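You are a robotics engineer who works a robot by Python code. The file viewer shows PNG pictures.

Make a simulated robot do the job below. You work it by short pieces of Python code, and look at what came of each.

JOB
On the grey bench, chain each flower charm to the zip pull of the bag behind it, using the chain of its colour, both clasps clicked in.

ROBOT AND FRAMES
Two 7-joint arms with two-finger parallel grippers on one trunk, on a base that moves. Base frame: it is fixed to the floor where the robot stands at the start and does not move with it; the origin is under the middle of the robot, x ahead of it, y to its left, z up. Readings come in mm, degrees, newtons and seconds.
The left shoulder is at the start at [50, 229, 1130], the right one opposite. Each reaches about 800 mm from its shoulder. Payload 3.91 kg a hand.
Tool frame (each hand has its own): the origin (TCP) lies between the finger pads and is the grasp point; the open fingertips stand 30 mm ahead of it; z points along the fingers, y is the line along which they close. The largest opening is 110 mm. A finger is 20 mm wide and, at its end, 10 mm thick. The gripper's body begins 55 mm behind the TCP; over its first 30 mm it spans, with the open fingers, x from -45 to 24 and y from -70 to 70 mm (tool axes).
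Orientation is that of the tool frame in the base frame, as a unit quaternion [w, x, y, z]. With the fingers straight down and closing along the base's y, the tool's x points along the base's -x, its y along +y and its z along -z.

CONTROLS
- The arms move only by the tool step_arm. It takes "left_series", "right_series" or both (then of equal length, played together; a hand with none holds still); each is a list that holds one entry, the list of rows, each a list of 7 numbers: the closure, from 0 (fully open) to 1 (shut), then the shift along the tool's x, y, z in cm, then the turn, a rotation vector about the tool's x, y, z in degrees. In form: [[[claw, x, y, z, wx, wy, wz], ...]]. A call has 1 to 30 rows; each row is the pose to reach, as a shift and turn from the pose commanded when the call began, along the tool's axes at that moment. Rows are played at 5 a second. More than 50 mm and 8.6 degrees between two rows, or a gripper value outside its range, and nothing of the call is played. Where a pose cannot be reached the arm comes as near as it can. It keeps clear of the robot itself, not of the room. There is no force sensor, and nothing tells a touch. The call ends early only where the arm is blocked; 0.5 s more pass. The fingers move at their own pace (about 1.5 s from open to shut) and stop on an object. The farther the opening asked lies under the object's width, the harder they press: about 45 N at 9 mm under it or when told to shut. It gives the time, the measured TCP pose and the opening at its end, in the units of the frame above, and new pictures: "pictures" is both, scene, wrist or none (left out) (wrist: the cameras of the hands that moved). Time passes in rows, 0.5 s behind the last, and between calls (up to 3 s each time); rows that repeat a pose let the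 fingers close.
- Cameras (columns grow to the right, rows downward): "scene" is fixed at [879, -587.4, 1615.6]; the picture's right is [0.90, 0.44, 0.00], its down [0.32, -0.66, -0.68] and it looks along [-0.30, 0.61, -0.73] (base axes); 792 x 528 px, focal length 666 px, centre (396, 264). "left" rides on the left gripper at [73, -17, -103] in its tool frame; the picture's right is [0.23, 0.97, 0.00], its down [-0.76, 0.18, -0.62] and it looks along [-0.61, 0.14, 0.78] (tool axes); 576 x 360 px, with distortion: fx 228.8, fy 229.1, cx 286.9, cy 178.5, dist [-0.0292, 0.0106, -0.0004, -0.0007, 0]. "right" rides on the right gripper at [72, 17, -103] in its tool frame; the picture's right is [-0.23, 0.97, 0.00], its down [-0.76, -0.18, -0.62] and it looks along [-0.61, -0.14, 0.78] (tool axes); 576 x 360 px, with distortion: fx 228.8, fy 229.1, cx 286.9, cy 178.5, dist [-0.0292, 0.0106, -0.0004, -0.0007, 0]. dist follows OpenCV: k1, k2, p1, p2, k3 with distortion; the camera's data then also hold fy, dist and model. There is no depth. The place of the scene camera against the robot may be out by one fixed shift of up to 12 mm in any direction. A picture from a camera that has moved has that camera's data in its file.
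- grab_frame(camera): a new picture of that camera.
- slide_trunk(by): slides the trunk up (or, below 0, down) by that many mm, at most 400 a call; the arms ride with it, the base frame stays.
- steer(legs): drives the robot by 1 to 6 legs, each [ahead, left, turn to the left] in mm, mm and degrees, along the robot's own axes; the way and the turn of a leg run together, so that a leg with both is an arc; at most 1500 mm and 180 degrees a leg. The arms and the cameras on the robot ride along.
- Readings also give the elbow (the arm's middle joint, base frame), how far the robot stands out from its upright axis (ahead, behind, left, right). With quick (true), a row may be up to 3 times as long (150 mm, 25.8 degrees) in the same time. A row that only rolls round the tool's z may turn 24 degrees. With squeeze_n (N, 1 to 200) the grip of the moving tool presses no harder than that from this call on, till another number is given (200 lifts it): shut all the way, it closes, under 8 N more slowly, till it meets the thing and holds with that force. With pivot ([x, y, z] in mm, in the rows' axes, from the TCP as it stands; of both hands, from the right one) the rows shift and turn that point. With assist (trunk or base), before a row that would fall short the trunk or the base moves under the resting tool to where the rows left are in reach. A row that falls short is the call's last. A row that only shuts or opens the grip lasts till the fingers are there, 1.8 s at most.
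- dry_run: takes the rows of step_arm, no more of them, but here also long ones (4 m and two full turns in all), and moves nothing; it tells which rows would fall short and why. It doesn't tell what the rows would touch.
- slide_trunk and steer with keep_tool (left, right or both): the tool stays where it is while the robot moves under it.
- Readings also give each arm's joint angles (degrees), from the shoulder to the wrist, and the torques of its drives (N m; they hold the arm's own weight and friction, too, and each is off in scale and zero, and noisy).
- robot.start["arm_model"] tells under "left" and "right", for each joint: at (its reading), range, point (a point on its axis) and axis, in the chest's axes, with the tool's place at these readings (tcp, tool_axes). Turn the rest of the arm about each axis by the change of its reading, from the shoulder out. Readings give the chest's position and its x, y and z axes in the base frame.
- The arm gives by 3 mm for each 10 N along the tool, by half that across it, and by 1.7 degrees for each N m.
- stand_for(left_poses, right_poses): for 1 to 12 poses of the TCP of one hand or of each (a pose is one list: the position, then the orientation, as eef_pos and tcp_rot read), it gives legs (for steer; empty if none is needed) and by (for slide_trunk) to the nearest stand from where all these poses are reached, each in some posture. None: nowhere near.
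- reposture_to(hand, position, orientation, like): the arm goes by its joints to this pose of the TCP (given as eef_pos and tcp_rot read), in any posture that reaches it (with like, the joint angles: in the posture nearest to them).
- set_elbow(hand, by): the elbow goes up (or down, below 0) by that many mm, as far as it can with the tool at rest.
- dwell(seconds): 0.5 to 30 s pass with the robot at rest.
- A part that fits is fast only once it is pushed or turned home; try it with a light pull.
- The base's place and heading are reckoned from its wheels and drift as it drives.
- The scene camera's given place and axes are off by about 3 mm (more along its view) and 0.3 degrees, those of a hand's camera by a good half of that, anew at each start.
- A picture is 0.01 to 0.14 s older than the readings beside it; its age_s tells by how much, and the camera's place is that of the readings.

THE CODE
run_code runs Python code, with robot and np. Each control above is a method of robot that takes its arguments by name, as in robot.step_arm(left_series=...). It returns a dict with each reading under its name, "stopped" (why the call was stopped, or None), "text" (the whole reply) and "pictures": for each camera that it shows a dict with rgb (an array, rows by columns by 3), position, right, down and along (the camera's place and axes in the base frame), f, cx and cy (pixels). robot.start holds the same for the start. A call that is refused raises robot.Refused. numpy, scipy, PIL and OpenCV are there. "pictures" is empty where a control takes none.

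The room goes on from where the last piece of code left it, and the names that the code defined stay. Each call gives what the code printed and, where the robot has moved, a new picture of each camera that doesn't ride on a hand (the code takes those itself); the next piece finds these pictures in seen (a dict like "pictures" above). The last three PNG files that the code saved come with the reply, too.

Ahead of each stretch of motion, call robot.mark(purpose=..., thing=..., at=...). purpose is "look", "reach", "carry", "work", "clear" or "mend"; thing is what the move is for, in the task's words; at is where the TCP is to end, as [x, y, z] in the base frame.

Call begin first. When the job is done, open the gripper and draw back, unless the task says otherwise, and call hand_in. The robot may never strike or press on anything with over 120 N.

Request:
begin()

```text
The code runs in /workdir/runs/start0.
time_s: 0.0
left_eef_pos: [312.4, 163.5, 1079.4]
left_tcp_rot: [0.001, -0.001, 1.0, -0.001]
left_width: 110.0
left_joint angles: [103.5, 48.5, -74.0, 127.9, -66.3, 104.4, -96.2]
left_joint torques: [12.47, -0.59, 5.18, -1.46, 0.03, 0.01, 0.0]
left_elbow: [261.1, 444.2, 1187.6]
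right_eef_pos: [395.7, -130.5, 1161.1]
right_tcp_rot: [0.0, 0.0, 1.0, 0.001]
right_width: 110.1
right_joint angles: [107.4, 33.4, -70.2, 100.2, -68.6, 115.2, -105.7]
right_joint torques: [12.18, 0.0, 5.0, -1.32, 0.12, 0.0, 0.01]
right_elbow: [303.8, -385.1, 1218.9]
trunk travel left (down, up): [-350.0, 153.0]
robot x, y, heading: [-0.2, 0.4, 0.1]
stands out: [441.0, 295.0, 514.0, 452.0]
chest position: [-0.6, -0.2, 1130.0]
chest axes: [[1.0, 0.0, 0.0], [0.0, 1.0, 0.0], [0.0, 0.0, 1.0]]
at 0 s; pictures: scene
```

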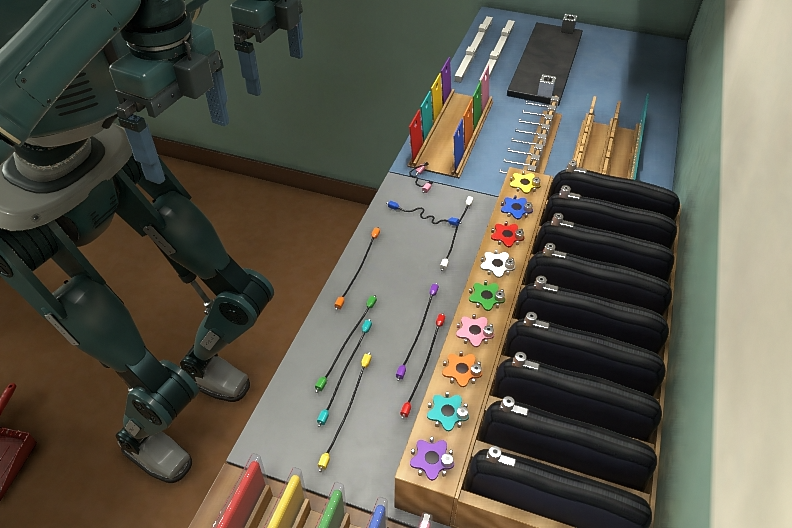

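```python
import numpy as np, cv2, json, os
from PIL import Image
s=robot.start
for k,v in s.items():
    if k not in('pictures','text'): print(k, v)
print(s['pictures'].keys())
p=s['pictures']['scene']
print({k:v for k,v in p.items() if k!='rgb'})
im=Image.fromarray(p['rgb']).crop((280,130,700,528)).resize((1260,1194),Image.LANCZOS); im.save('a.png')
for c in ['left','right']:
    r=robot.grab_frame(camera=c)
    q=r['pictures'][c]
    print({k:v for k,v in q.items() if k!='rgb'})
    Image.fromarray(q['rgb']).resize((1152,720),Image.LANCZOS).save(c+'.png')
```

```text
stopped None
time_s 0.0
left_eef_pos [312.4, 163.5, 1079.4]
left_tcp_rot [0.001, -0.001, 1.0, -0.001]
left_width 110.0
left_joint angles [103.5, 48.5, -74.0, 127.9, -66.3, 104.4, -96.2]
left_joint torques [12.47, -0.59, 5.18, -1.46, 0.03, 0.01, 0.0]
left_elbow [261.1, 444.2, 1187.6]
right_eef_pos [395.7, -130.5, 1161.1]
right_tcp_rot [0.0, 0.0, 1.0, 0.001]
right_width 110.1
right_joint angles [107.4, 33.4, -70.2, 100.2, -68.6, 115.2, -105.7]
right_joint torques [12.18, 0.0, 5.0, -1.32, 0.12, 0.0, 0.01]
right_elbow [303.8, -385.1, 1218.9]
trunk travel left (down, up) [-350.0, 153.0]
robot x, y, heading [-0.2, 0.4, 0.1]
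stands out [441.0, 295.0, 514.0, 452.0]
chest position [-0.6, -0.2, 1130.0]
chest axes [[1.0, 0.0, 0.0], [0.0, 1.0, 0.0], [0.0, 0.0, 1.0]]
arm_model {'left': {'at': [103.48, 48.5, -74.02, 127.87, -66.32, 104.36, -96.24], 'range': [[-66.0, 170.0], [-23.0, 147.0], [-147.0, 147.0], [2.0, 144.0], [-164.0, 164.0], [-115.0, 115.0], [-172.0, 172.0]], 'point': [[50.0, 164.6, 0.0], [50.0, 229.0, 0.0], [109.9, 298.6, 14.4], [262.5, 448.4, 56.6], [290.7, 360.0, 88.3], [312.4, 163.6, 139.1], [312.4, 163.6, 84.1]], 'axis': [[0.0, -1.0, 0.0], [-0.233, 0.0, 0.9725], [-0.6444, -0.7489, -0.1544], [0.4245, -0.1824, -0.8868], [-0.1064, 0.9626, -0.249], [0.9939, 0.1099, 0.0003], [-0.0004, 0.0009, 1.0]], 'slides': [False, False, False, False, False, False, False], 'tcp': [312.5, 163.5, -50.9], 'tool_axes': [[-1.0, -0.0013, -0.0004], [-0.0013, 1.0, -0.0009], [0.0004, -0.0009, -1.0]]}, 'right': {'at': [107.38, 33.37, -70.24, 100.21, -68.58, 115.16, -105.69], 'range': [[-66.0, 170.0], [-23.0, 147.0], [-147.0, 147.0], [2.0, 144.0], [-164.0, 164.0], [-115.0, 115.0], [-172.0, 172.0]], 'point': [[50.0, -164.6, 0.0], [50.0, -229.0, 0.0], [124.1, -280.1, 23.2], [304.9, -383.8, 86.9], [345.6, -308.2, 134.3], [395.7, -130.5, 221.1], [395.6, -130.5, 166.1]], 'axis': [[0.0, -1.0, 0.0], [0.2988, 0.0, -0.9543], [0.797, -0.55, 0.2495], [-0.4586, -0.2824, 0.8426], [0.2455, 0.871, 0.4255], [-0.9626, 0.2711, 0.0004], [-0.0003, 0.0004, -1.0]], 'slides': [False, False, False, False, False, False, False], 'tcp': [395.6, -130.4, 31.1], 'tool_axes': [[-1.0, 0.0007, 0.0003], [0.0007, 1.0, 0.0004], [-0.0003, 0.0004, -1.0]]}}
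dict_keys(['scene', 'right', 'left'])
{'position': array([ 879. , -587.4, 1615.6]), 'right': array([0.8971, 0.4418, 0.    ]), 'down': array([ 0.3241, -0.6582, -0.6795]), 'along': array([-0.3002,  0.6095, -0.7337]), 'f': 665.5, 'cx': 396.0, 'cy': 264.0, 'age_s': 0.05}
{'position': array([ 240.4,  146.8, 1182.3]), 'right': array([-2.285e-01,  9.735e-01,  3.000e-04]), 'down': array([0.7617, 0.1786, 0.6229]), 'along': array([ 0.6062,  0.1426, -0.7823]), 'f': 228.8, 'cx': 286.9, 'cy': 178.5, 'fy': 229.1, 'dist': array([-0.0292,  0.0106, -0.0004, -0.0007,  0.    ]), 'model': 'radial', 'age_s': 0.02}
{'position': array([ 322.9, -114.3, 1265. ]), 'right': array([2.269e-01, 9.739e-01, 6.000e-04]), 'down': array([ 0.7618, -0.1778,  0.623 ]), 'along': array([ 0.6069, -0.1409, -0.7822]), 'f': 228.8, 'cx': 286.9, 'cy': 178.5, 'fy': 229.1, 'dist': array([-0.0292,  0.0106, -0.0004, -0.0007,  0.    ]), 'model': 'radial', 'age_s': 0.02}
at 0 s; pictures: a.png, left.png, right.png
```

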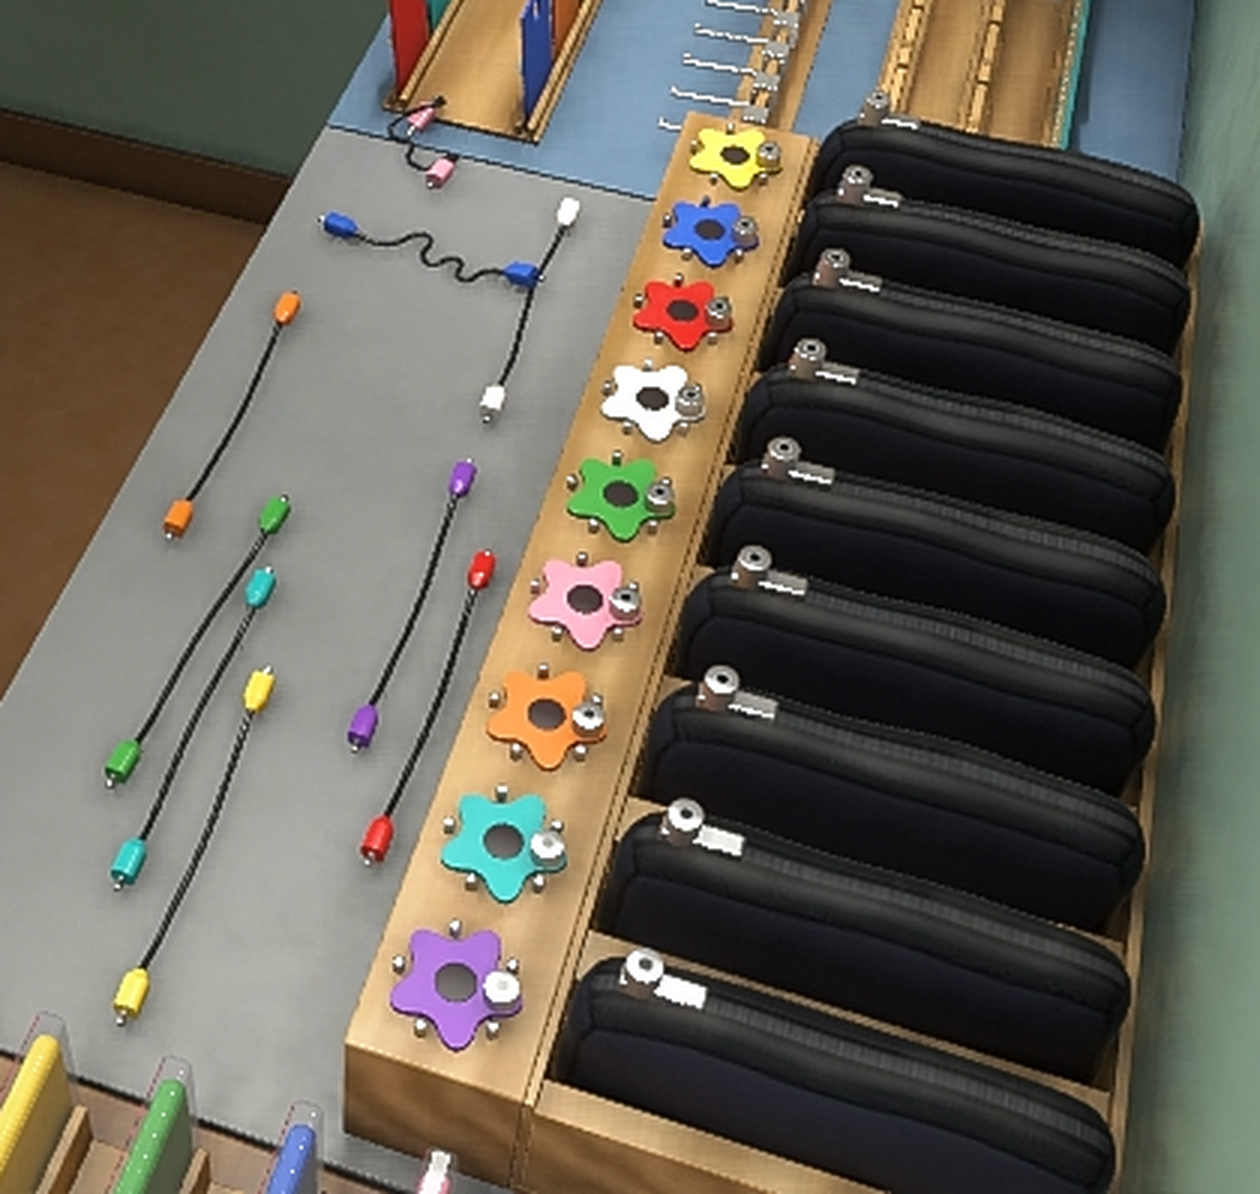

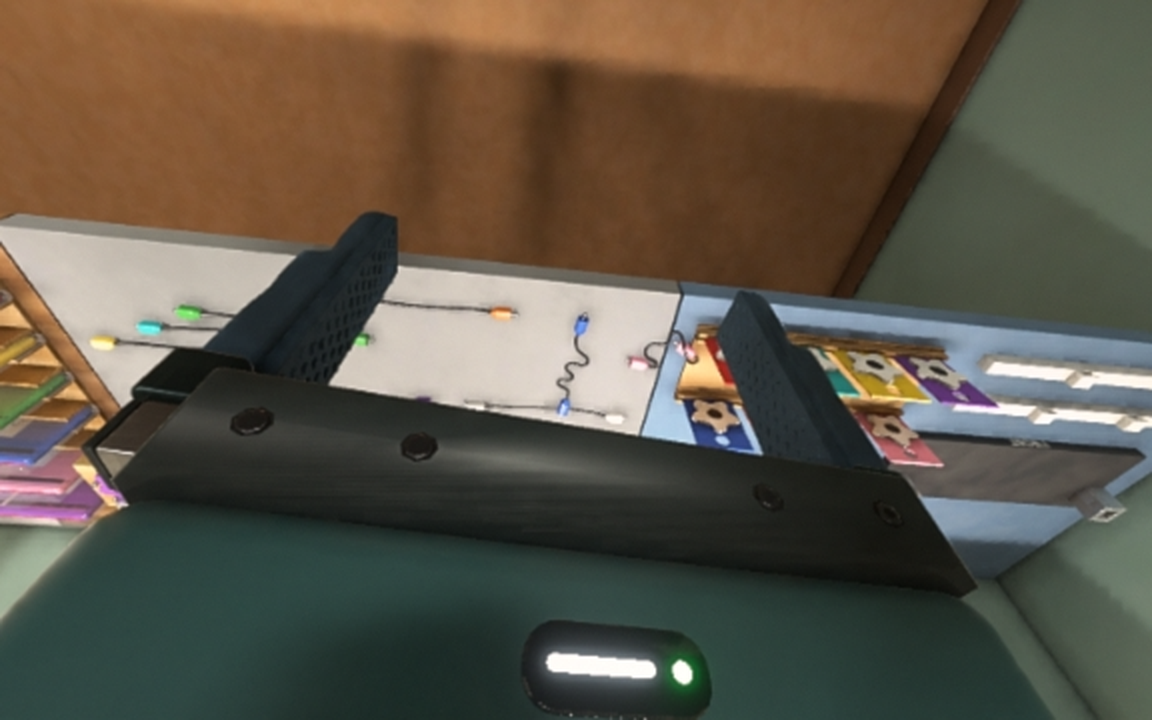

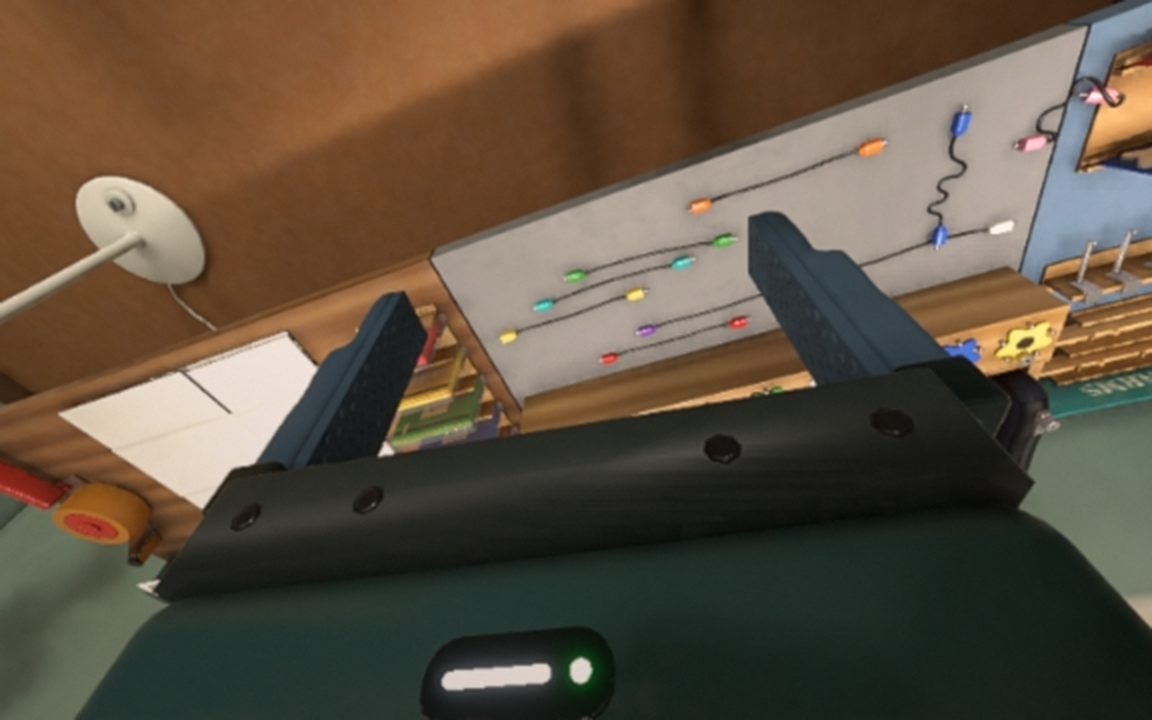

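```python
from scipy.spatial.transform import Rotation as Rot
from scipy.optimize import least_squares
np.set_printoptions(precision=2,suppress=True,linewidth=160)
def ray(p,uv):
    uv=np.array(uv,float)
    if 'dist' in p and p['dist'] is not None:
        K=np.array([[p['f'],0,p['cx']],[0,p.get('fy',p['f']),p['cy']],[0,0,1]])
        x,y=cv2.undistortPoints(uv.reshape(1,1,2),K,np.array(p['dist'],float)).ravel()
    else:
        x=(uv[0]-p['cx'])/p['f']; y=(uv[1]-p['cy'])/p['f']
    d=x*np.array(p['right'])+y*np.array(p['down'])+np.array(p['along'])
    return np.array(p['position'],float), d/np.linalg.norm(d)
def proj(p,X):
    X=np.atleast_2d(np.array(X,float))-np.array(p['position'])
    c=np.stack([X@p['right'],X@p['down'],X@p['along']],1)
    x=c[:,0]/c[:,2]; y=c[:,1]/c[:,2]
    if 'dist' in p and p['dist'] is not None:
        k1,k2,p1,p2,k3=p['dist']; r2=x*x+y*y; k=1+k1*r2+k2*r2*r2+k3*r2**3
        x,y=x*k+2*p1*x*y+p2*(r2+2*x*x), y*k+p1*(r2+2*y*y)+2*p2*x*y
    return np.stack([x*p['f']+p['cx'],y*p.get('fy',p['f'])+p['cy']],1).squeeze()
def onz(p,uv,z):
    o,d=ray(p,uv); return o+d*(z-o[2])/d[2]
def tri(obs):
    A=np.zeros((3,3));b=np.zeros(3)
    R=[ray(p,uv) for p,uv in obs]
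    for o,d in R:
        M=np.eye(3)-np.outer(d,d);A+=M;b+=M@o
    X=np.linalg.solve(A,b)
    return X,[round(float(np.linalg.norm(np.cross(X-o,d))),1) for o,d in R]
def crop(p,box,k,name,grid=True):
    from PIL import ImageDraw
    x0,y0,x1,y1=[int(v) for v in box]
    im=Image.fromarray(p['rgb']).crop((x0,y0,x1,y1)).resize(((x1-x0)*k,(y1-y0)*k),Image.BICUBIC)
    if grid:
        d=ImageDraw.Draw(im)
        st=10 if k>=6 else 20
        for x in range((x0//st+1)*st,x1,st):
            X=(x-x0+.5)*k; d.line([(X,0),(X,8)],fill=(255,255,0)); d.text((X+2,8),str(x),fill=(255,255,0))
        for y in range((y0//st+1)*st,y1,st):
            Y=(y-y0+.5)*k; d.line([(0,Y),(8,Y)],fill=(255,255,0)); d.text((10,Y-5),str(y),fill=(255,255,0))
    if name: im.save(name)
    return im
S0=s['pictures']['scene'];L0=s['pictures']['left'];R0=s['pictures']['right']
pts={'orangeL':((375.5,232),(251,156.5),(436.5,73)),
'blueA':((393,204.5),(290.5,162),(480.5,61)),
'blueB':((453.5,221),(282,204),(469.5,118)),
'whiteL':((469,200.5),(307.5,209),(500.5,114)),
'greenR':((320.5,383.5),(94,156),(287,137.5)),
'tealR':((322.5,416.5),(75,163.5),(272,152.5)),
'yellowR':((323.5,460.5),(51,171.5),(254,168)),
'pinkA':((426.5,187),(319,181.5),(515.5,71.5)),
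}
for k,(a,b,c) in pts.items():
    print(k,tri([(S0,a),(L0,b),(R0,c)]),tri([(L0,b),(R0,c)]))
crop(S0,(380,150,480,240),12,'a.png')
crop(S0,(400,380,540,500),9,'b.png')
crop(S0,(300,280,450,480),6,'c.png')
```

```text
orangeL (array([488.7 , 132.54, 814.72]), [3.4, 2.3, 2.6]) (array([492.45, 134.96, 810.28]), [0.7, 0.7])
blueA (array([484.39, 208.65, 814.45]), [3.3, 2.7, 3.1]) (array([489.45, 212.91, 807.41]), [0.7, 0.7])
blueB (array([598.16, 216.63, 815.39]), [3.3, 3.0, 2.6]) (array([604.91, 221.  , 808.93]), [0.0, 0.0])
whiteL (array([602.18, 277.8 , 815.36]), [2.8, 2.6, 3.4]) (array([609.62, 283.57, 807.93]), [1.1, 1.1])
greenR (array([ 559.46, -169.18,  810.29]), [5.0, 3.9, 2.5]) (array([ 565.76, -170.34,  803.77]), [0.0, 0.0])
tealR (array([ 588.86, -212.62,  809.91]), [5.5, 3.7, 3.3]) (array([ 595.66, -214.15,  803.54]), [0.7, 0.7])
yellowR (array([ 622.24, -267.67,  810.02]), [5.0, 3.2, 2.8]) (array([ 628.17, -269.21,  805.06]), [0.6, 0.6])
pinkA (array([518.23, 277.86, 814.94]), [2.8, 2.7, 3.1]) (array([524.32, 283.76, 806.97]), [0.6, 0.6])
at 0 s; pictures: a.png, b.png, c.png
```

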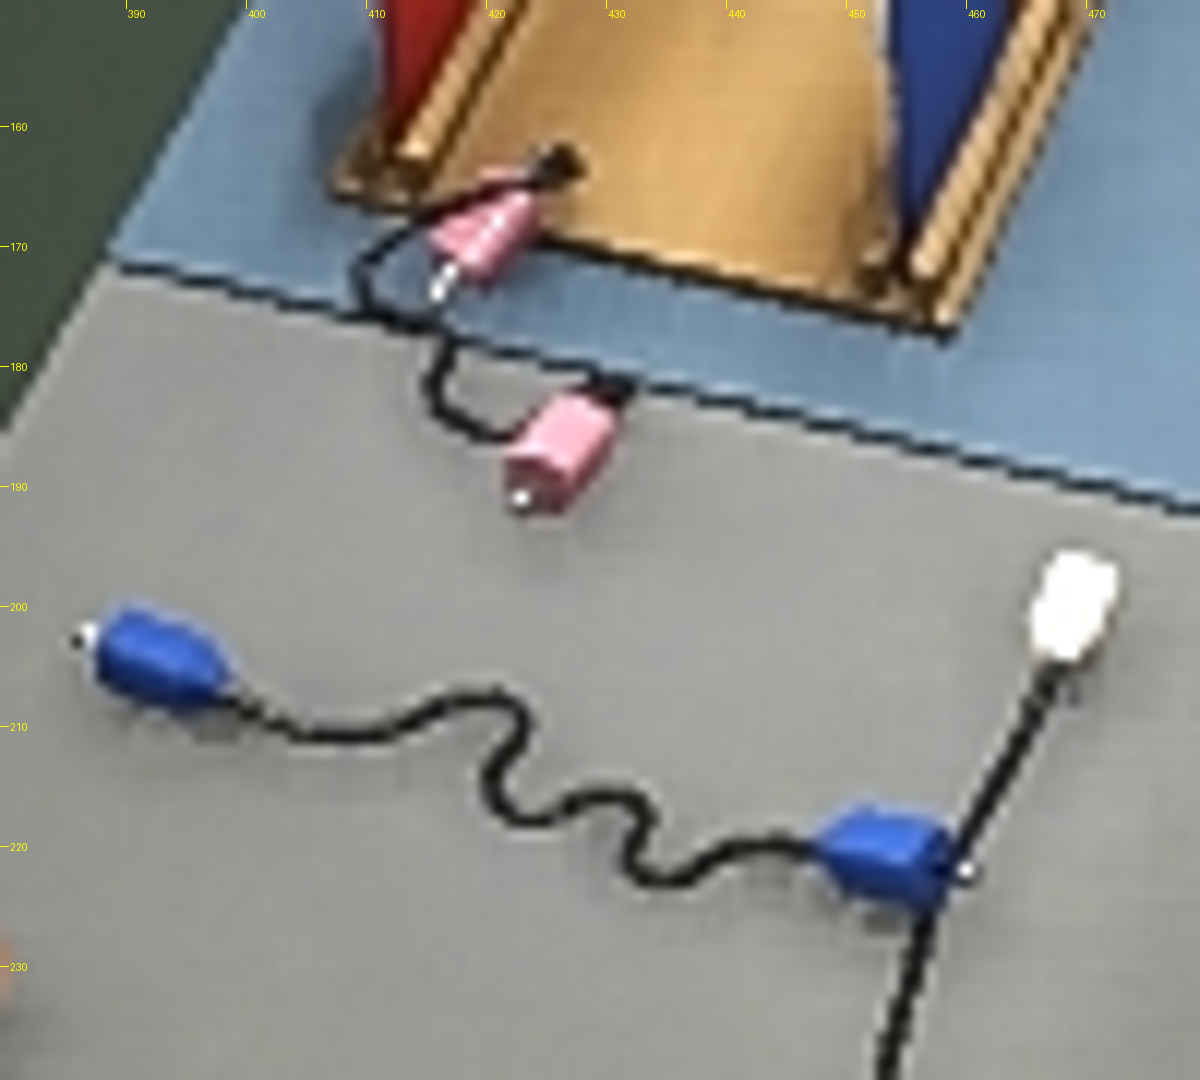

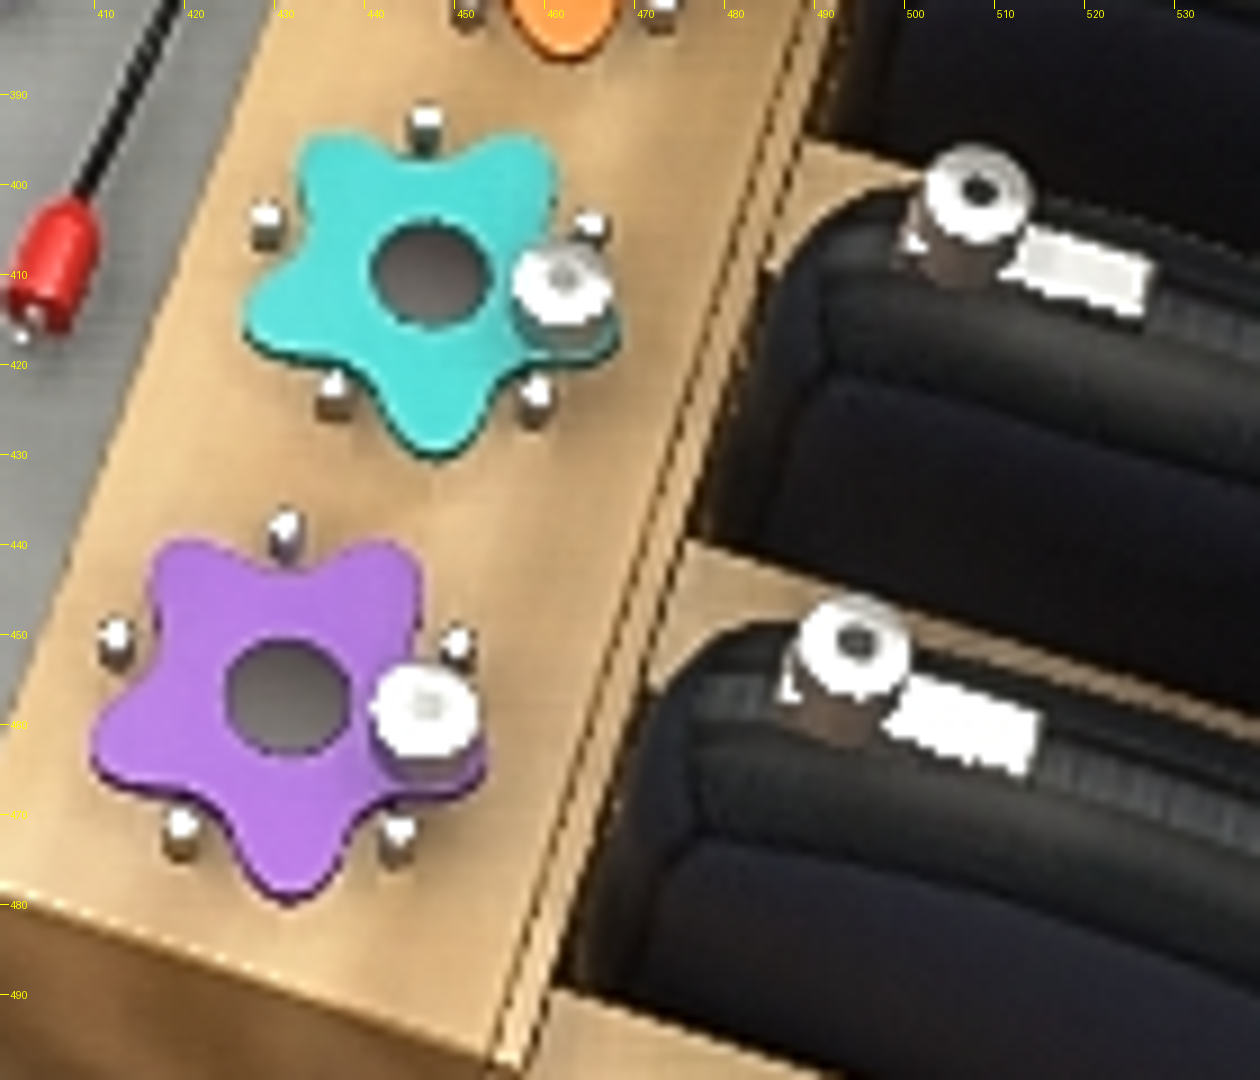

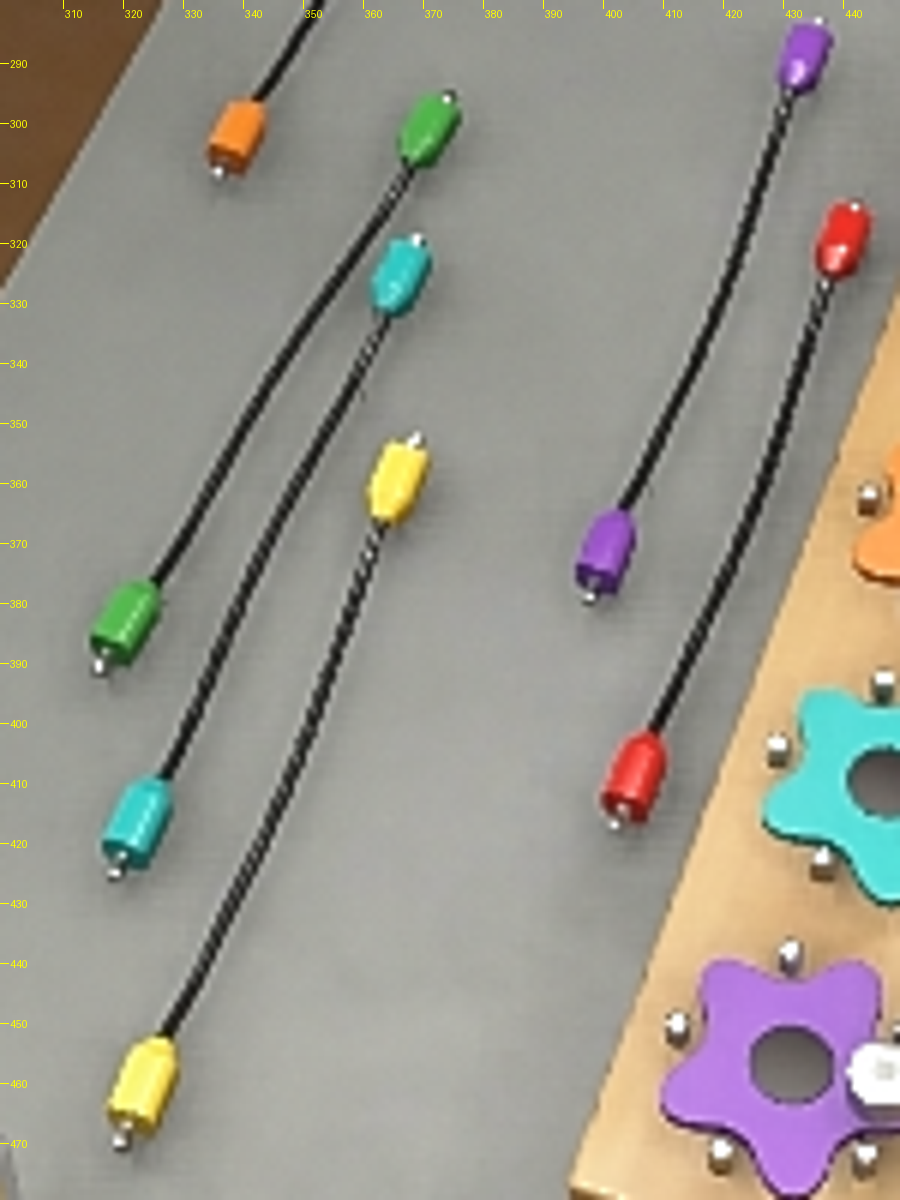

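```python
crop(R0,(420,0,576,230),6,'a.png')
crop(R0,(200,90,400,230),6,'b.png')
crop(S0,(480,160,620,330),7,'c.png')
```

```text
at 0 s; pictures: a.png, b.png, c.png
```

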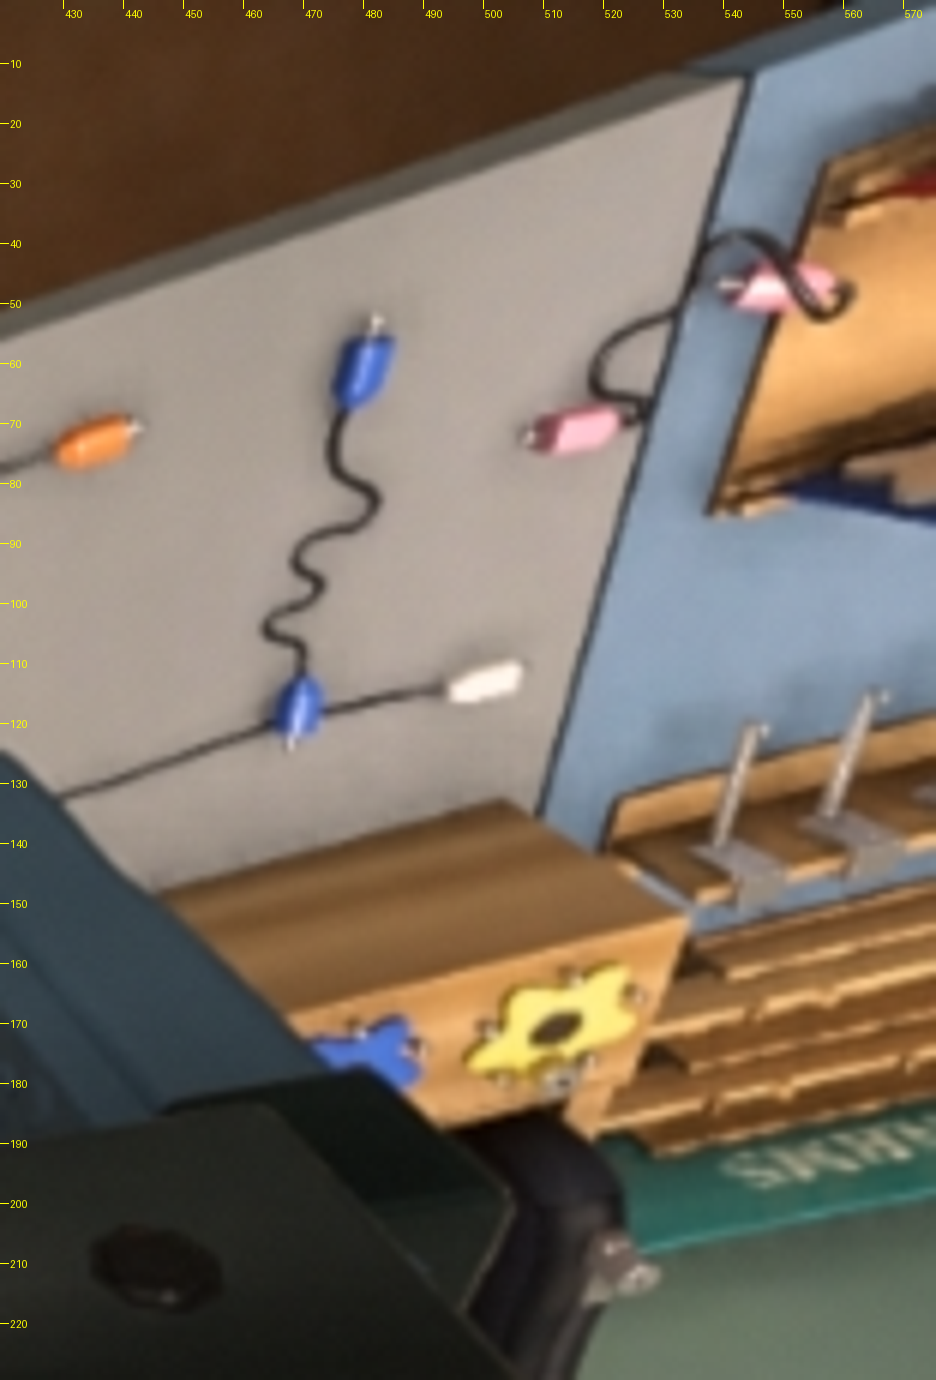

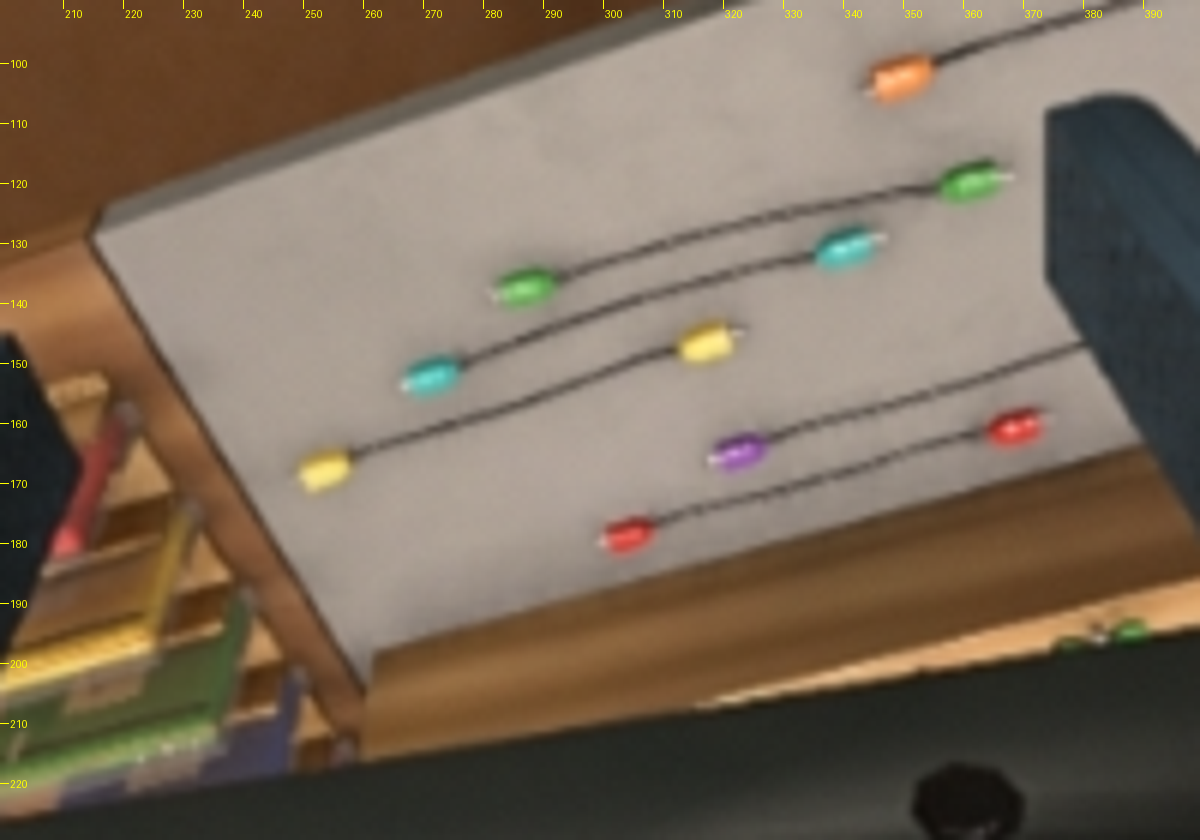

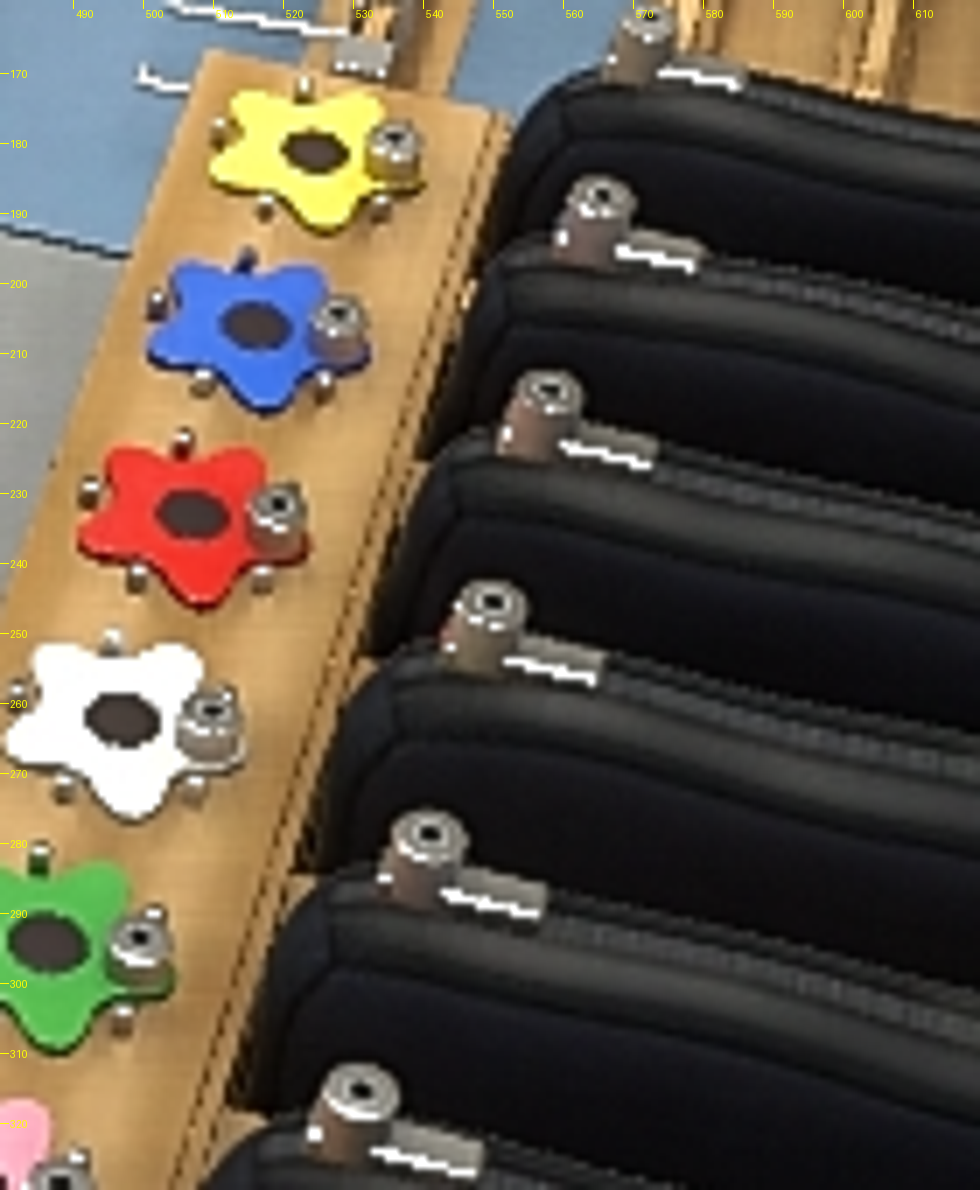

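```python
def adj(p,dt,dr):
    q=dict(p); R=Rot.from_rotvec(np.radians(dr)).as_matrix()
    q['position']=np.array(p['position'])+dt
    for k in('right','down','along'): q[k]=R@np.array(p[k])
    return q
obs={'orangeL':((375.5,232),(251,156.5),(435.5,73)),
'orangeR':((339,302),None,(349.7,102.3)),
'blueA':((392.8,204.2),(290.5,162),(480,61)),
'blueB':((453.3,220.7),(282,204),(469.3,117.8)),
'whiteL':((469,200),(307.5,209),(500.3,113.2)),
'greenR':((320.3,383.2),(93.7,156),(287,137.2)),
'greenL':((371,301),None,(361.2,119.7)),
'tealR':((322.3,416.7),(74.7,163.3),(271.5,152.2)),
'tealL':((366.3,325.3),None,(340.3,130.7)),
'yellowR':((323.3,460.3),(51,171.3),(253.7,167.8)),
'yellowL':((365.7,359.7),None,(317,146.5)),
'purpleR':((400.5,371.3),None,(323,164.5)),
'redR':((405,409),None,(304,178.5)),
'redL':((440,319.5),None,(368.7,160.5)),
}
names=list(obs)
def res(x):
    S=adj(S0,x[0:3],x[3:6]);L=adj(L0,x[6:9],x[9:12]);R=adj(R0,x[12:15],x[15:18]); z=x[18]
    r=[x[0:3]/7,x[3:6]/.3,x[6:9]/1.5,x[9:12]/.2,x[12:15]/1.5,x[15:18]/.2]
    for i,n in enumerate(names):
        X=[x[19+2*i],x[20+2*i],z]
        for c,uv in zip((S,L,R),obs[n]):
            if uv is not None: r.append((proj(c,X)-uv)/.4)
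    return np.concatenate(r)
x0=np.r_[np.zeros(18),806,np.concatenate([onz(S0,obs[n][0],806)[:2] for n in names])]
f=least_squares(res,x0); x=f.x
print(x[:19],f.cost, np.sqrt(np.diag(np.linalg.inv(f.jac.T@f.jac)))[:19])
for i,n in enumerate(names): print(n,x[19+2*i:21+2*i])
SC=adj(S0,x[0:3],x[3:6]);RC=adj(R0,x[12:15],x[15:18]);LC=adj(L0,x[6:9],x[9:12]); zc=x[18]
print('yellow centre',tri([(SC,(524.5,181.3)),(RC,(512.3,170.7))]))
print('yellow sock',tri([(SC,(536,179.3)),(RC,(513,180))]))
print('zip sock',tri([(SC,(572,162)),(RC,(526.5,212))]))
print('ledge corner',tri([(SC,(509,166.5)),(RC,(534.5,151.5))]))
print('ledge foot',onz(RC,(504,132.7),zc-6),onz(RC,(261.7,198),zc-6))
print('table corners',onz(RC,(544,12),zc-6),onz(RC,(215,129),zc-6))
crop(S0,(420,300,560,400),9,'a.png')
```

```text
[  4.45   0.44  -3.82   0.    -0.17  -0.18  -0.25  -0.08   0.53  -0.22   0.04   0.01   0.05   0.06  -0.35  -0.15  -0.03   0.02 806.93] 10.39873484267746 [4.81 4.46 4.59 0.19 0.22 0.15 1.3  1.4  1.28 0.13 0.17 0.14 1.29 1.34 1.27 0.13 0.16 0.14 3.24]
orangeL [494.01 133.66]
orangeR [514.54 -29.42]
blueA [489.5 211. ]
blueB [604.49 219.57]
whiteL [608.37 281.94]
greenR [ 563.74 -170.93]
greenL [558.53  -6.56]
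tealR [ 593.16 -215.32]
tealL [574.28 -52.16]
yellowR [ 626.48 -270.11]
yellowL [ 602.63 -107.96]
purpleR [ 656.5 -102.8]
redR [ 688.79 -155.49]
redL [669.9    7.78]
yellow centre (array([701.82, 280.25, 887.41]), [0.5, 0.5])
yellow sock (array([719.78, 281.34, 897.16]), [0.1, 0.1])
zip sock (array([768.95, 289.71, 945.11]), [0.4, 0.4])
ledge corner (array([664.03, 311.02, 882.72]), [0.1, 0.1])
ledge foot [665.17 311.79 800.93] [ 735.06 -283.05  800.93]
table corners [436.05 296.84 800.93] [ 510.62 -322.61  800.93]
at 0 s; pictures: a.png
```

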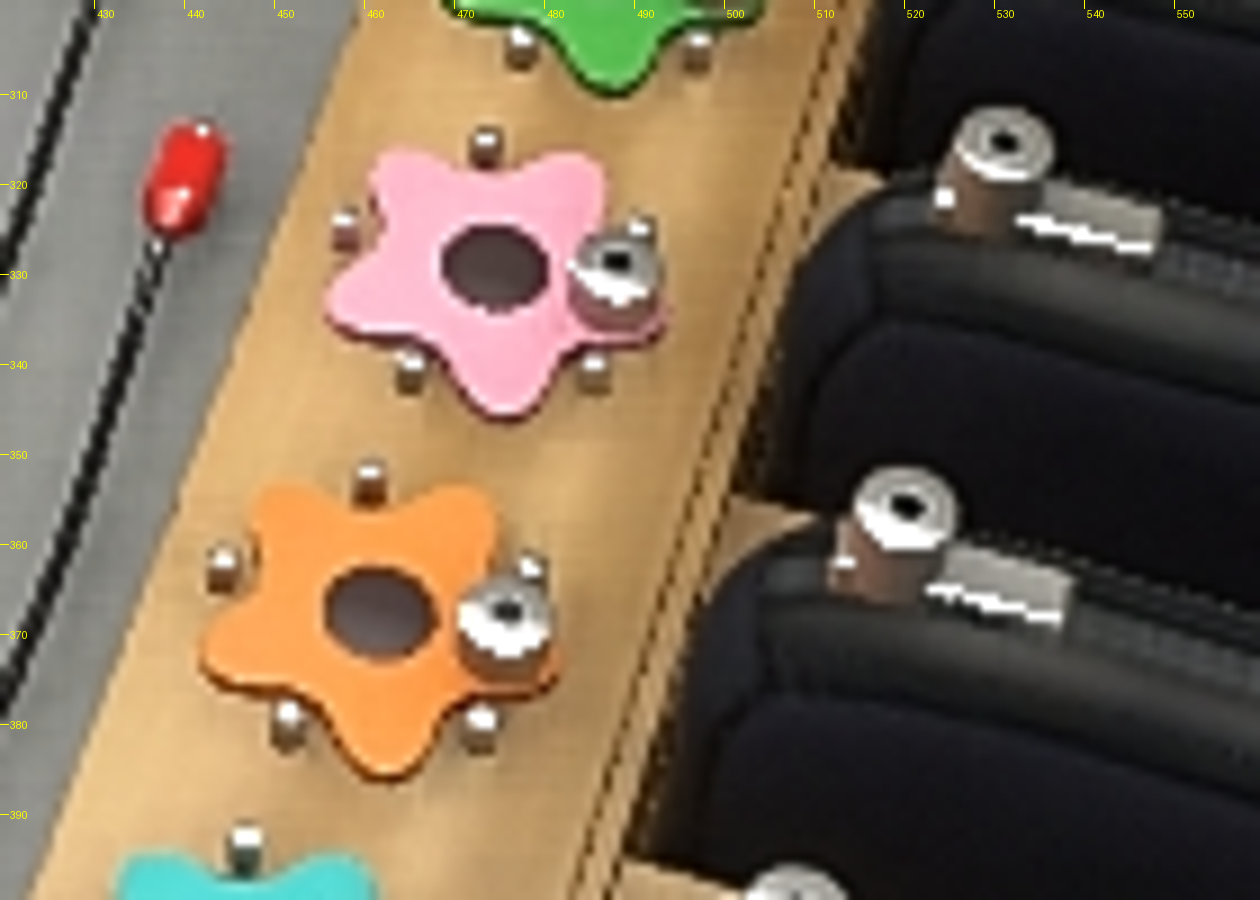

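```python
cols=['yellow','blue','red','white','green','pink','orange','teal','purple']
fs=[(536,179.3),(528,204.3),(519.3,231.6),(510,261),(499.6,293.5),(488.2,328.6),(476,367.4),(462.3,410.3),(447,457.8)]
zs=[(572,162),(565.5,187.3),(558,215),(550,245.5),(541,278.6),(531.2,315.4),(520.3,355.8),(508.3,400.6),(494.7,450.8)]
F=np.array([onz(SC,uv,897.2) for uv in fs]);Z=np.array([onz(SC,uv,945.1) for uv in zs])
d=F[0]-F[-1]; th=np.degrees(np.arctan2(-d[0],d[1])); print(th)
Rb=Rot.from_euler('z',th,degrees=True).as_matrix()
print(np.c_[F@Rb,Z@Rb])
for n,uv,z in [('toeR',(191,470),20),('toeL',(250,392),20),('kneeR',(195,385),330),('kneeL',(272,290),330)]: print(n,onz(SC,uv,z))
# gripper outline in tool frame from right camera
def qR(q): return Rot.from_quat([q[1],q[2],q[3],q[0]]).as_matrix()
def Rq(R): q=Rot.from_matrix(R).as_quat(); return [q[3],q[0],q[1],q[2]]
def camtool(p,pos,q):
    R=qR(q); c=dict(p); c['position']=R.T@(np.array(p['position'])-pos)
    for k in('right','down','along'): c[k]=R.T@np.array(p[k])
    return c
RT=camtool(R0,np.array(s['right_eef_pos']),s['right_tcp_rot']); LT=camtool(L0,np.array(s['left_eef_pos']),s['left_tcp_rot'])
print({k:v for k,v in RT.items() if k!='rgb'});print({k:v for k,v in LT.items() if k!='rgb'})
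def onplane(p,uv,ax,val):
    o,d=ray(p,uv); return o+d*(val-o[ax])/d[ax]
for uv in [(79,298),(516,241),(465,184),(116,238)]: print(uv,onplane(RT,uv,0,24))
for uv in [(374,107.5),(374,136)]: print(uv,onplane(RT,uv,1,55))
for uv in [(202,146),(211,167)]: print(uv,onplane(RT,uv,1,-55))
crop(S0,(90,0,320,190),5,'a.png')
crop(R0,(100,90,530,260),3,'b.png')
```

```text
6.75791906089111
[[ 747.88  194.47  897.2   797.66  196.58  945.1 ]
 [ 747.87  129.21  897.2   798.15  131.73  945.1 ]
 [ 747.9    63.4   897.2   798.11   66.15  945.1 ]
 [ 748.03   -1.83  897.2   798.4     0.07  945.1 ]
 [ 748.01  -68.03  897.2   798.3   -65.57  945.1 ]
 [ 747.77 -133.44  897.2   798.44 -131.84  945.1 ]
 [ 748.02 -199.07  897.2   798.42 -197.73  945.1 ]
 [ 748.02 -264.87  897.2   798.49 -263.48  945.1 ]
 [ 747.88 -330.56  897.2   798.41 -329.48  945.1 ]]
toeR [  87.87 -130.32   20.  ]
toeL [ 91.19 125.39  20.  ]
kneeR [124.42 -52.52 330.  ]
kneeL [124.67 259.53 330.  ]
{'position': array([  72.8 ,   16.41, -103.87]), 'right': array([-0.23,  0.97,  0.  ]), 'down': array([-0.76, -0.18, -0.62]), 'along': array([-0.61, -0.14,  0.78]), 'f': 228.8, 'cx': 286.9, 'cy': 178.5, 'fy': 229.1, 'dist': array([-0.03,  0.01, -0.  , -0.  ,  0.  ]), 'model': 'radial', 'age_s': 0.02}
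{'position': array([  71.83,  -16.76, -103.01]), 'right': array([ 0.23,  0.97, -0.  ]), 'down': array([-0.76,  0.18, -0.62]), 'along': array([-0.6 ,  0.14,  0.78]), 'f': 228.8, 'cx': 286.9, 'cy': 178.5, 'fy': 229.1, 'dist': array([-0.03,  0.01, -0.  , -0.  ,  0.  ]), 'model': 'radial', 'age_s': 0.02}
(79, 298) [ 24.   -52.77 -76.55]
(516, 241) [ 24.    53.77 -75.6 ]
(465, 184) [ 24.    54.2  -57.34]
(116, 238) [ 24.   -54.65 -56.55]
(374, 107.5) [11.24 55.   27.92]
(374, 136) [-8.07 55.   27.84]
(202, 146) [ 11.21 -55.    25.59]
(211, 167) [ -4.18 -55.    23.01]
at 0 s; pictures: a.png, b.png
```

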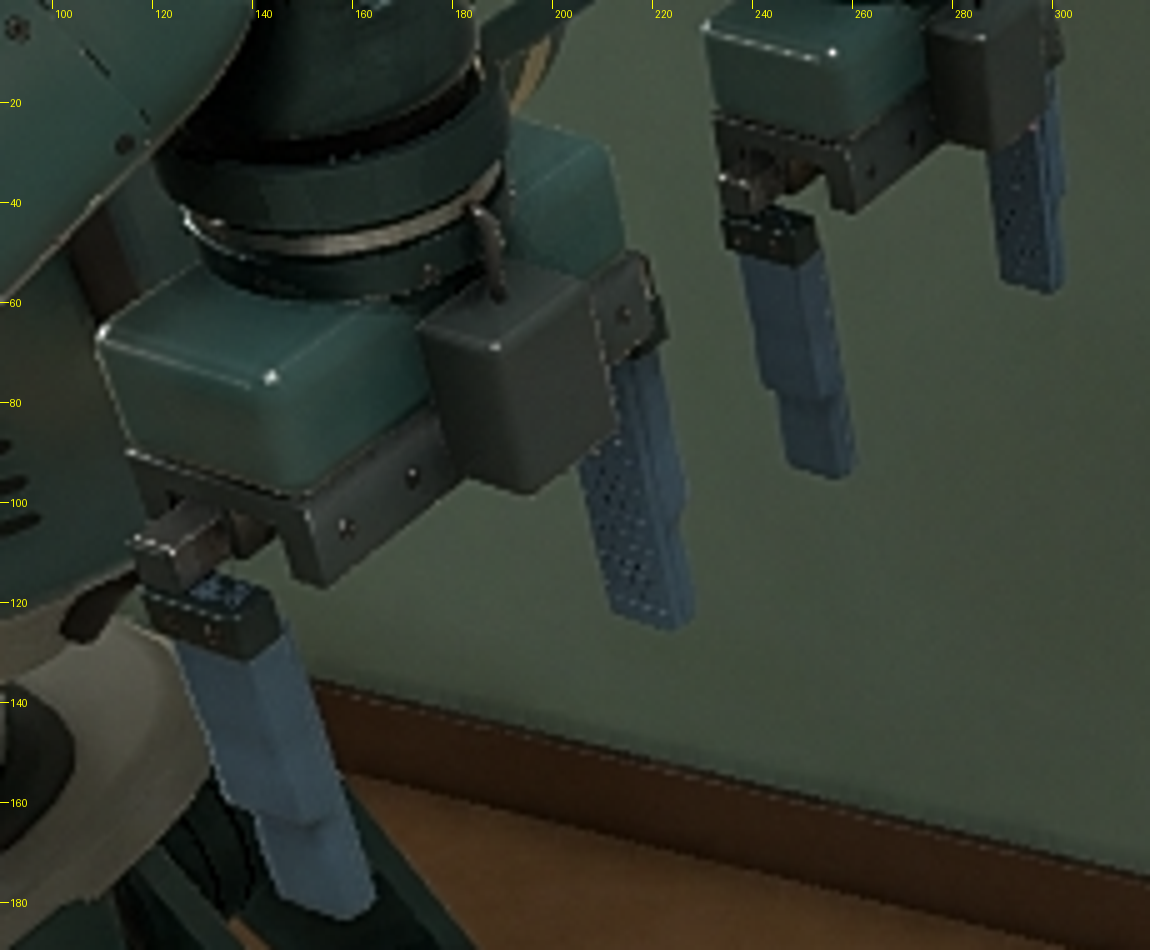

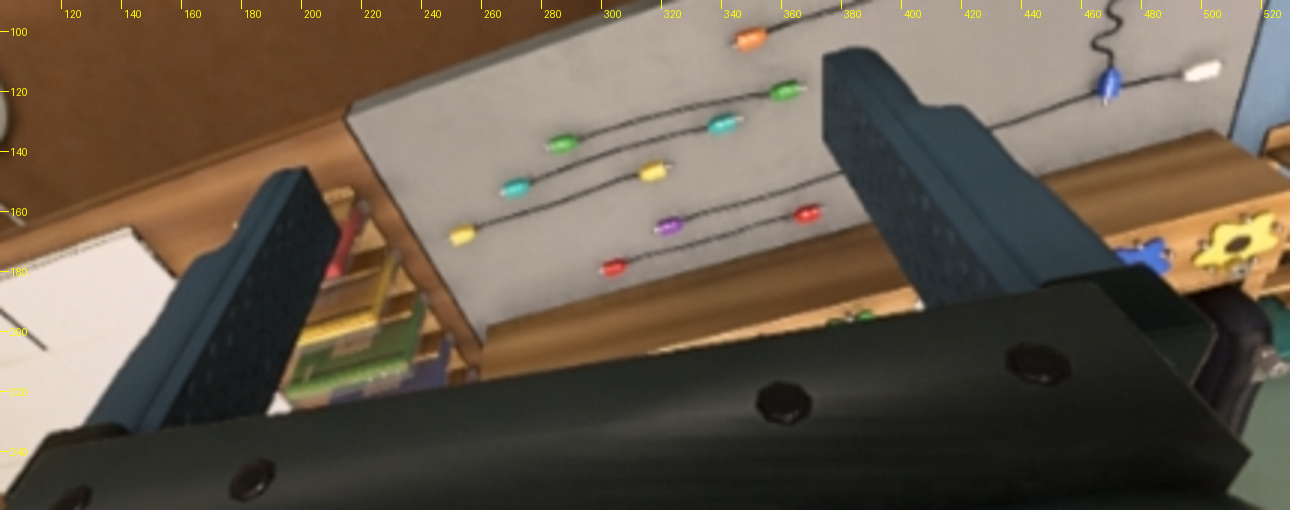

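```python
AM=s['arm_model']
def fk(hand,q,full=False):
    m=AM[hand]; R=np.eye(3); t=np.zeros(3); P=[]
    for a0,pt,ax,qq in zip(m['at'],m['point'],m['axis'],q):
        pt=np.array(pt); P.append(R@pt+t)
        Rj=Rot.from_rotvec(np.array(ax)/np.linalg.norm(ax)*np.radians(qq-a0)).as_matrix()
        t=R@(pt-Rj@pt)+t; R=R@Rj
    T=R@np.array(m['tcp'])+t; A=R@np.array(m['tool_axes']).T
    return (T,A,P) if full else (T,A)
def ik(hand,pos,R,q0,w=0.02):
    rg=np.array(AM[hand]['range']); mid=rg.mean(1); half=(rg[:,1]-rg[:,0])/2
    def r(q):
        T,A=fk(hand,q); return np.r_[T-pos,3*np.degrees(Rot.from_matrix(A@R.T).as_rotvec()),w*(q-q0),1.0*((q-mid)/half)**5]
    f=least_squares(r,np.clip(q0,rg[:,0]+.1,rg[:,1]-.1),bounds=(rg[:,0],rg[:,1]))
    return f.x,np.linalg.norm(f.fun[:6])
GT=np.array([-6.5,0,26.5])
def Rclasp(p,h):
    p=np.array(p,float);p/=np.linalg.norm(p);h=np.array(h,float);h=h-p*(h@p);h/=np.linalg.norm(h)
    z=(p-h)/2**.5;x=(p+h)/2**.5; return np.c_[x,np.cross(z,x),z]
def Rins(az): a=np.radians(az); return Rclasp([0,0,-1],[-np.cos(a),-np.sin(a),0])
def Rpick(az): a=np.radians(az); return Rclasp([np.cos(a),np.sin(a),0],[0,0,1])
def test(hand,G,R,chest,name):
    q0=np.array(AM[hand]['at']); pos=np.array(G)-R@GT-chest
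    q,e=ik(hand,pos,R,q0); T,A,P=fk(hand,q,True)
    print(hand,name,np.round(q).astype(int),round(e,1),'elbow',np.round(P[3]+chest).astype(int))
chest=np.array([140,-70,1150.])
for v in (194,63,-68):
    test('left',[748,v,909],Rins(0),chest,f'F{v}');test('left',[798,v,957],Rins(0),chest,f'Z{v}');test('left',[690,v,822],Rins(0),chest,f'H{v}')
for v in (-331,-199):
    test('right',[748,v,909],Rins(0),chest,f'F{v}');test('right',[798,v,957],Rins(0),chest,f'Z{v}');test('right',[690,v,822],Rins(0),chest,f'H{v}')
test('left',[590,-342,807],Rpick(-90),chest,'yel');test('left',[620,45,807],Rpick(-90),chest,'white');test('left',[626,147,807],Rpick(0),chest,'blue');test('left',[552,220,807],Rpick(-90),chest,'pink')
test('right',[506,75,807],Rpick(90),chest,'or');test('right',[640,-15,807],Rpick(90),chest,'pur');test('right',[564,-119,807],Rpick(90),chest,'teal')
```

```text
left F194 [  80   55  -94  103 -139   54 -114] 0.0 elbow [ 381  402 1114]
left Z194 [  87   49  -93   92 -129   54 -124] 0.0 elbow [ 407  381 1137]
left H194 [  66   58  -95  109 -158   52 -102] 0.0 elbow [ 354  412 1075]
left F63 [  84   35  -99  100 -143   65  -99] 0.0 elbow [ 452  323 1120]
left Z63 [  90   31  -98   89 -133   62 -108] 0.0 elbow [ 465  304 1146]
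left H63 [  75   37 -105  106 -158   66  -87] 0.0 elbow [ 439  329 1076]
left F-68 [  88   12 -104   87 -138   69  -90] 0.0 elbow [ 497  207 1135]
left Z-68 [  93   10 -102   76 -130   65 -100] 0.0 elbow [ 499  192 1159]
left H-68 [  80   12 -111   93 -150   71  -77] 0.0 elbow [ 491  206 1088]
right F-331 [  77   55  -90  103 -140   55 -116] 0.0 elbow [ 380 -541 1106]
right Z-331 [  84   49  -89   92 -130   56 -125] 0.0 elbow [ 407 -520 1127]
right H-331 [  64   58  -92  109 -158   53 -103] 0.0 elbow [ 353 -551 1069]
right F-199 [  82   35  -96  100 -143   66 -100] 0.0 elbow [ 452 -461 1110]
right Z-199 [  87   31  -94   89 -134   64 -110] 0.0 elbow [ 465 -442 1136]
right H-199 [  73   36 -103  106 -158   67  -88] 0.0 elbow [ 438 -467 1069]
left yel [ 64 -13 -88  53 -90  41 -36] 0.0 elbow [ 458   71 1021]
left white [ 63  47 -84  87 -65  50 -69] 0.0 elbow [ 392  371 1048]
left blue [  76   54 -112  119 -164   61   95] 3.0 elbow [ 379  399 1096]
left pink [ 63  72 -90  91 -48  58 -95] 0.0 elbow [ 294  447 1097]
right or [  41   13  -69   98 -121   58  -22] 0.0 elbow [ 398 -351  925]
right pur [ 60  21 -78  76 -84  50 -50] 0.0 elbow [ 450 -392 1007]
right teal [ 57  45 -81 101 -83  45 -50] 0.0 elbow [ 388 -503 1025]
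at 0 s; pictures: none, as the robot has not moved
```

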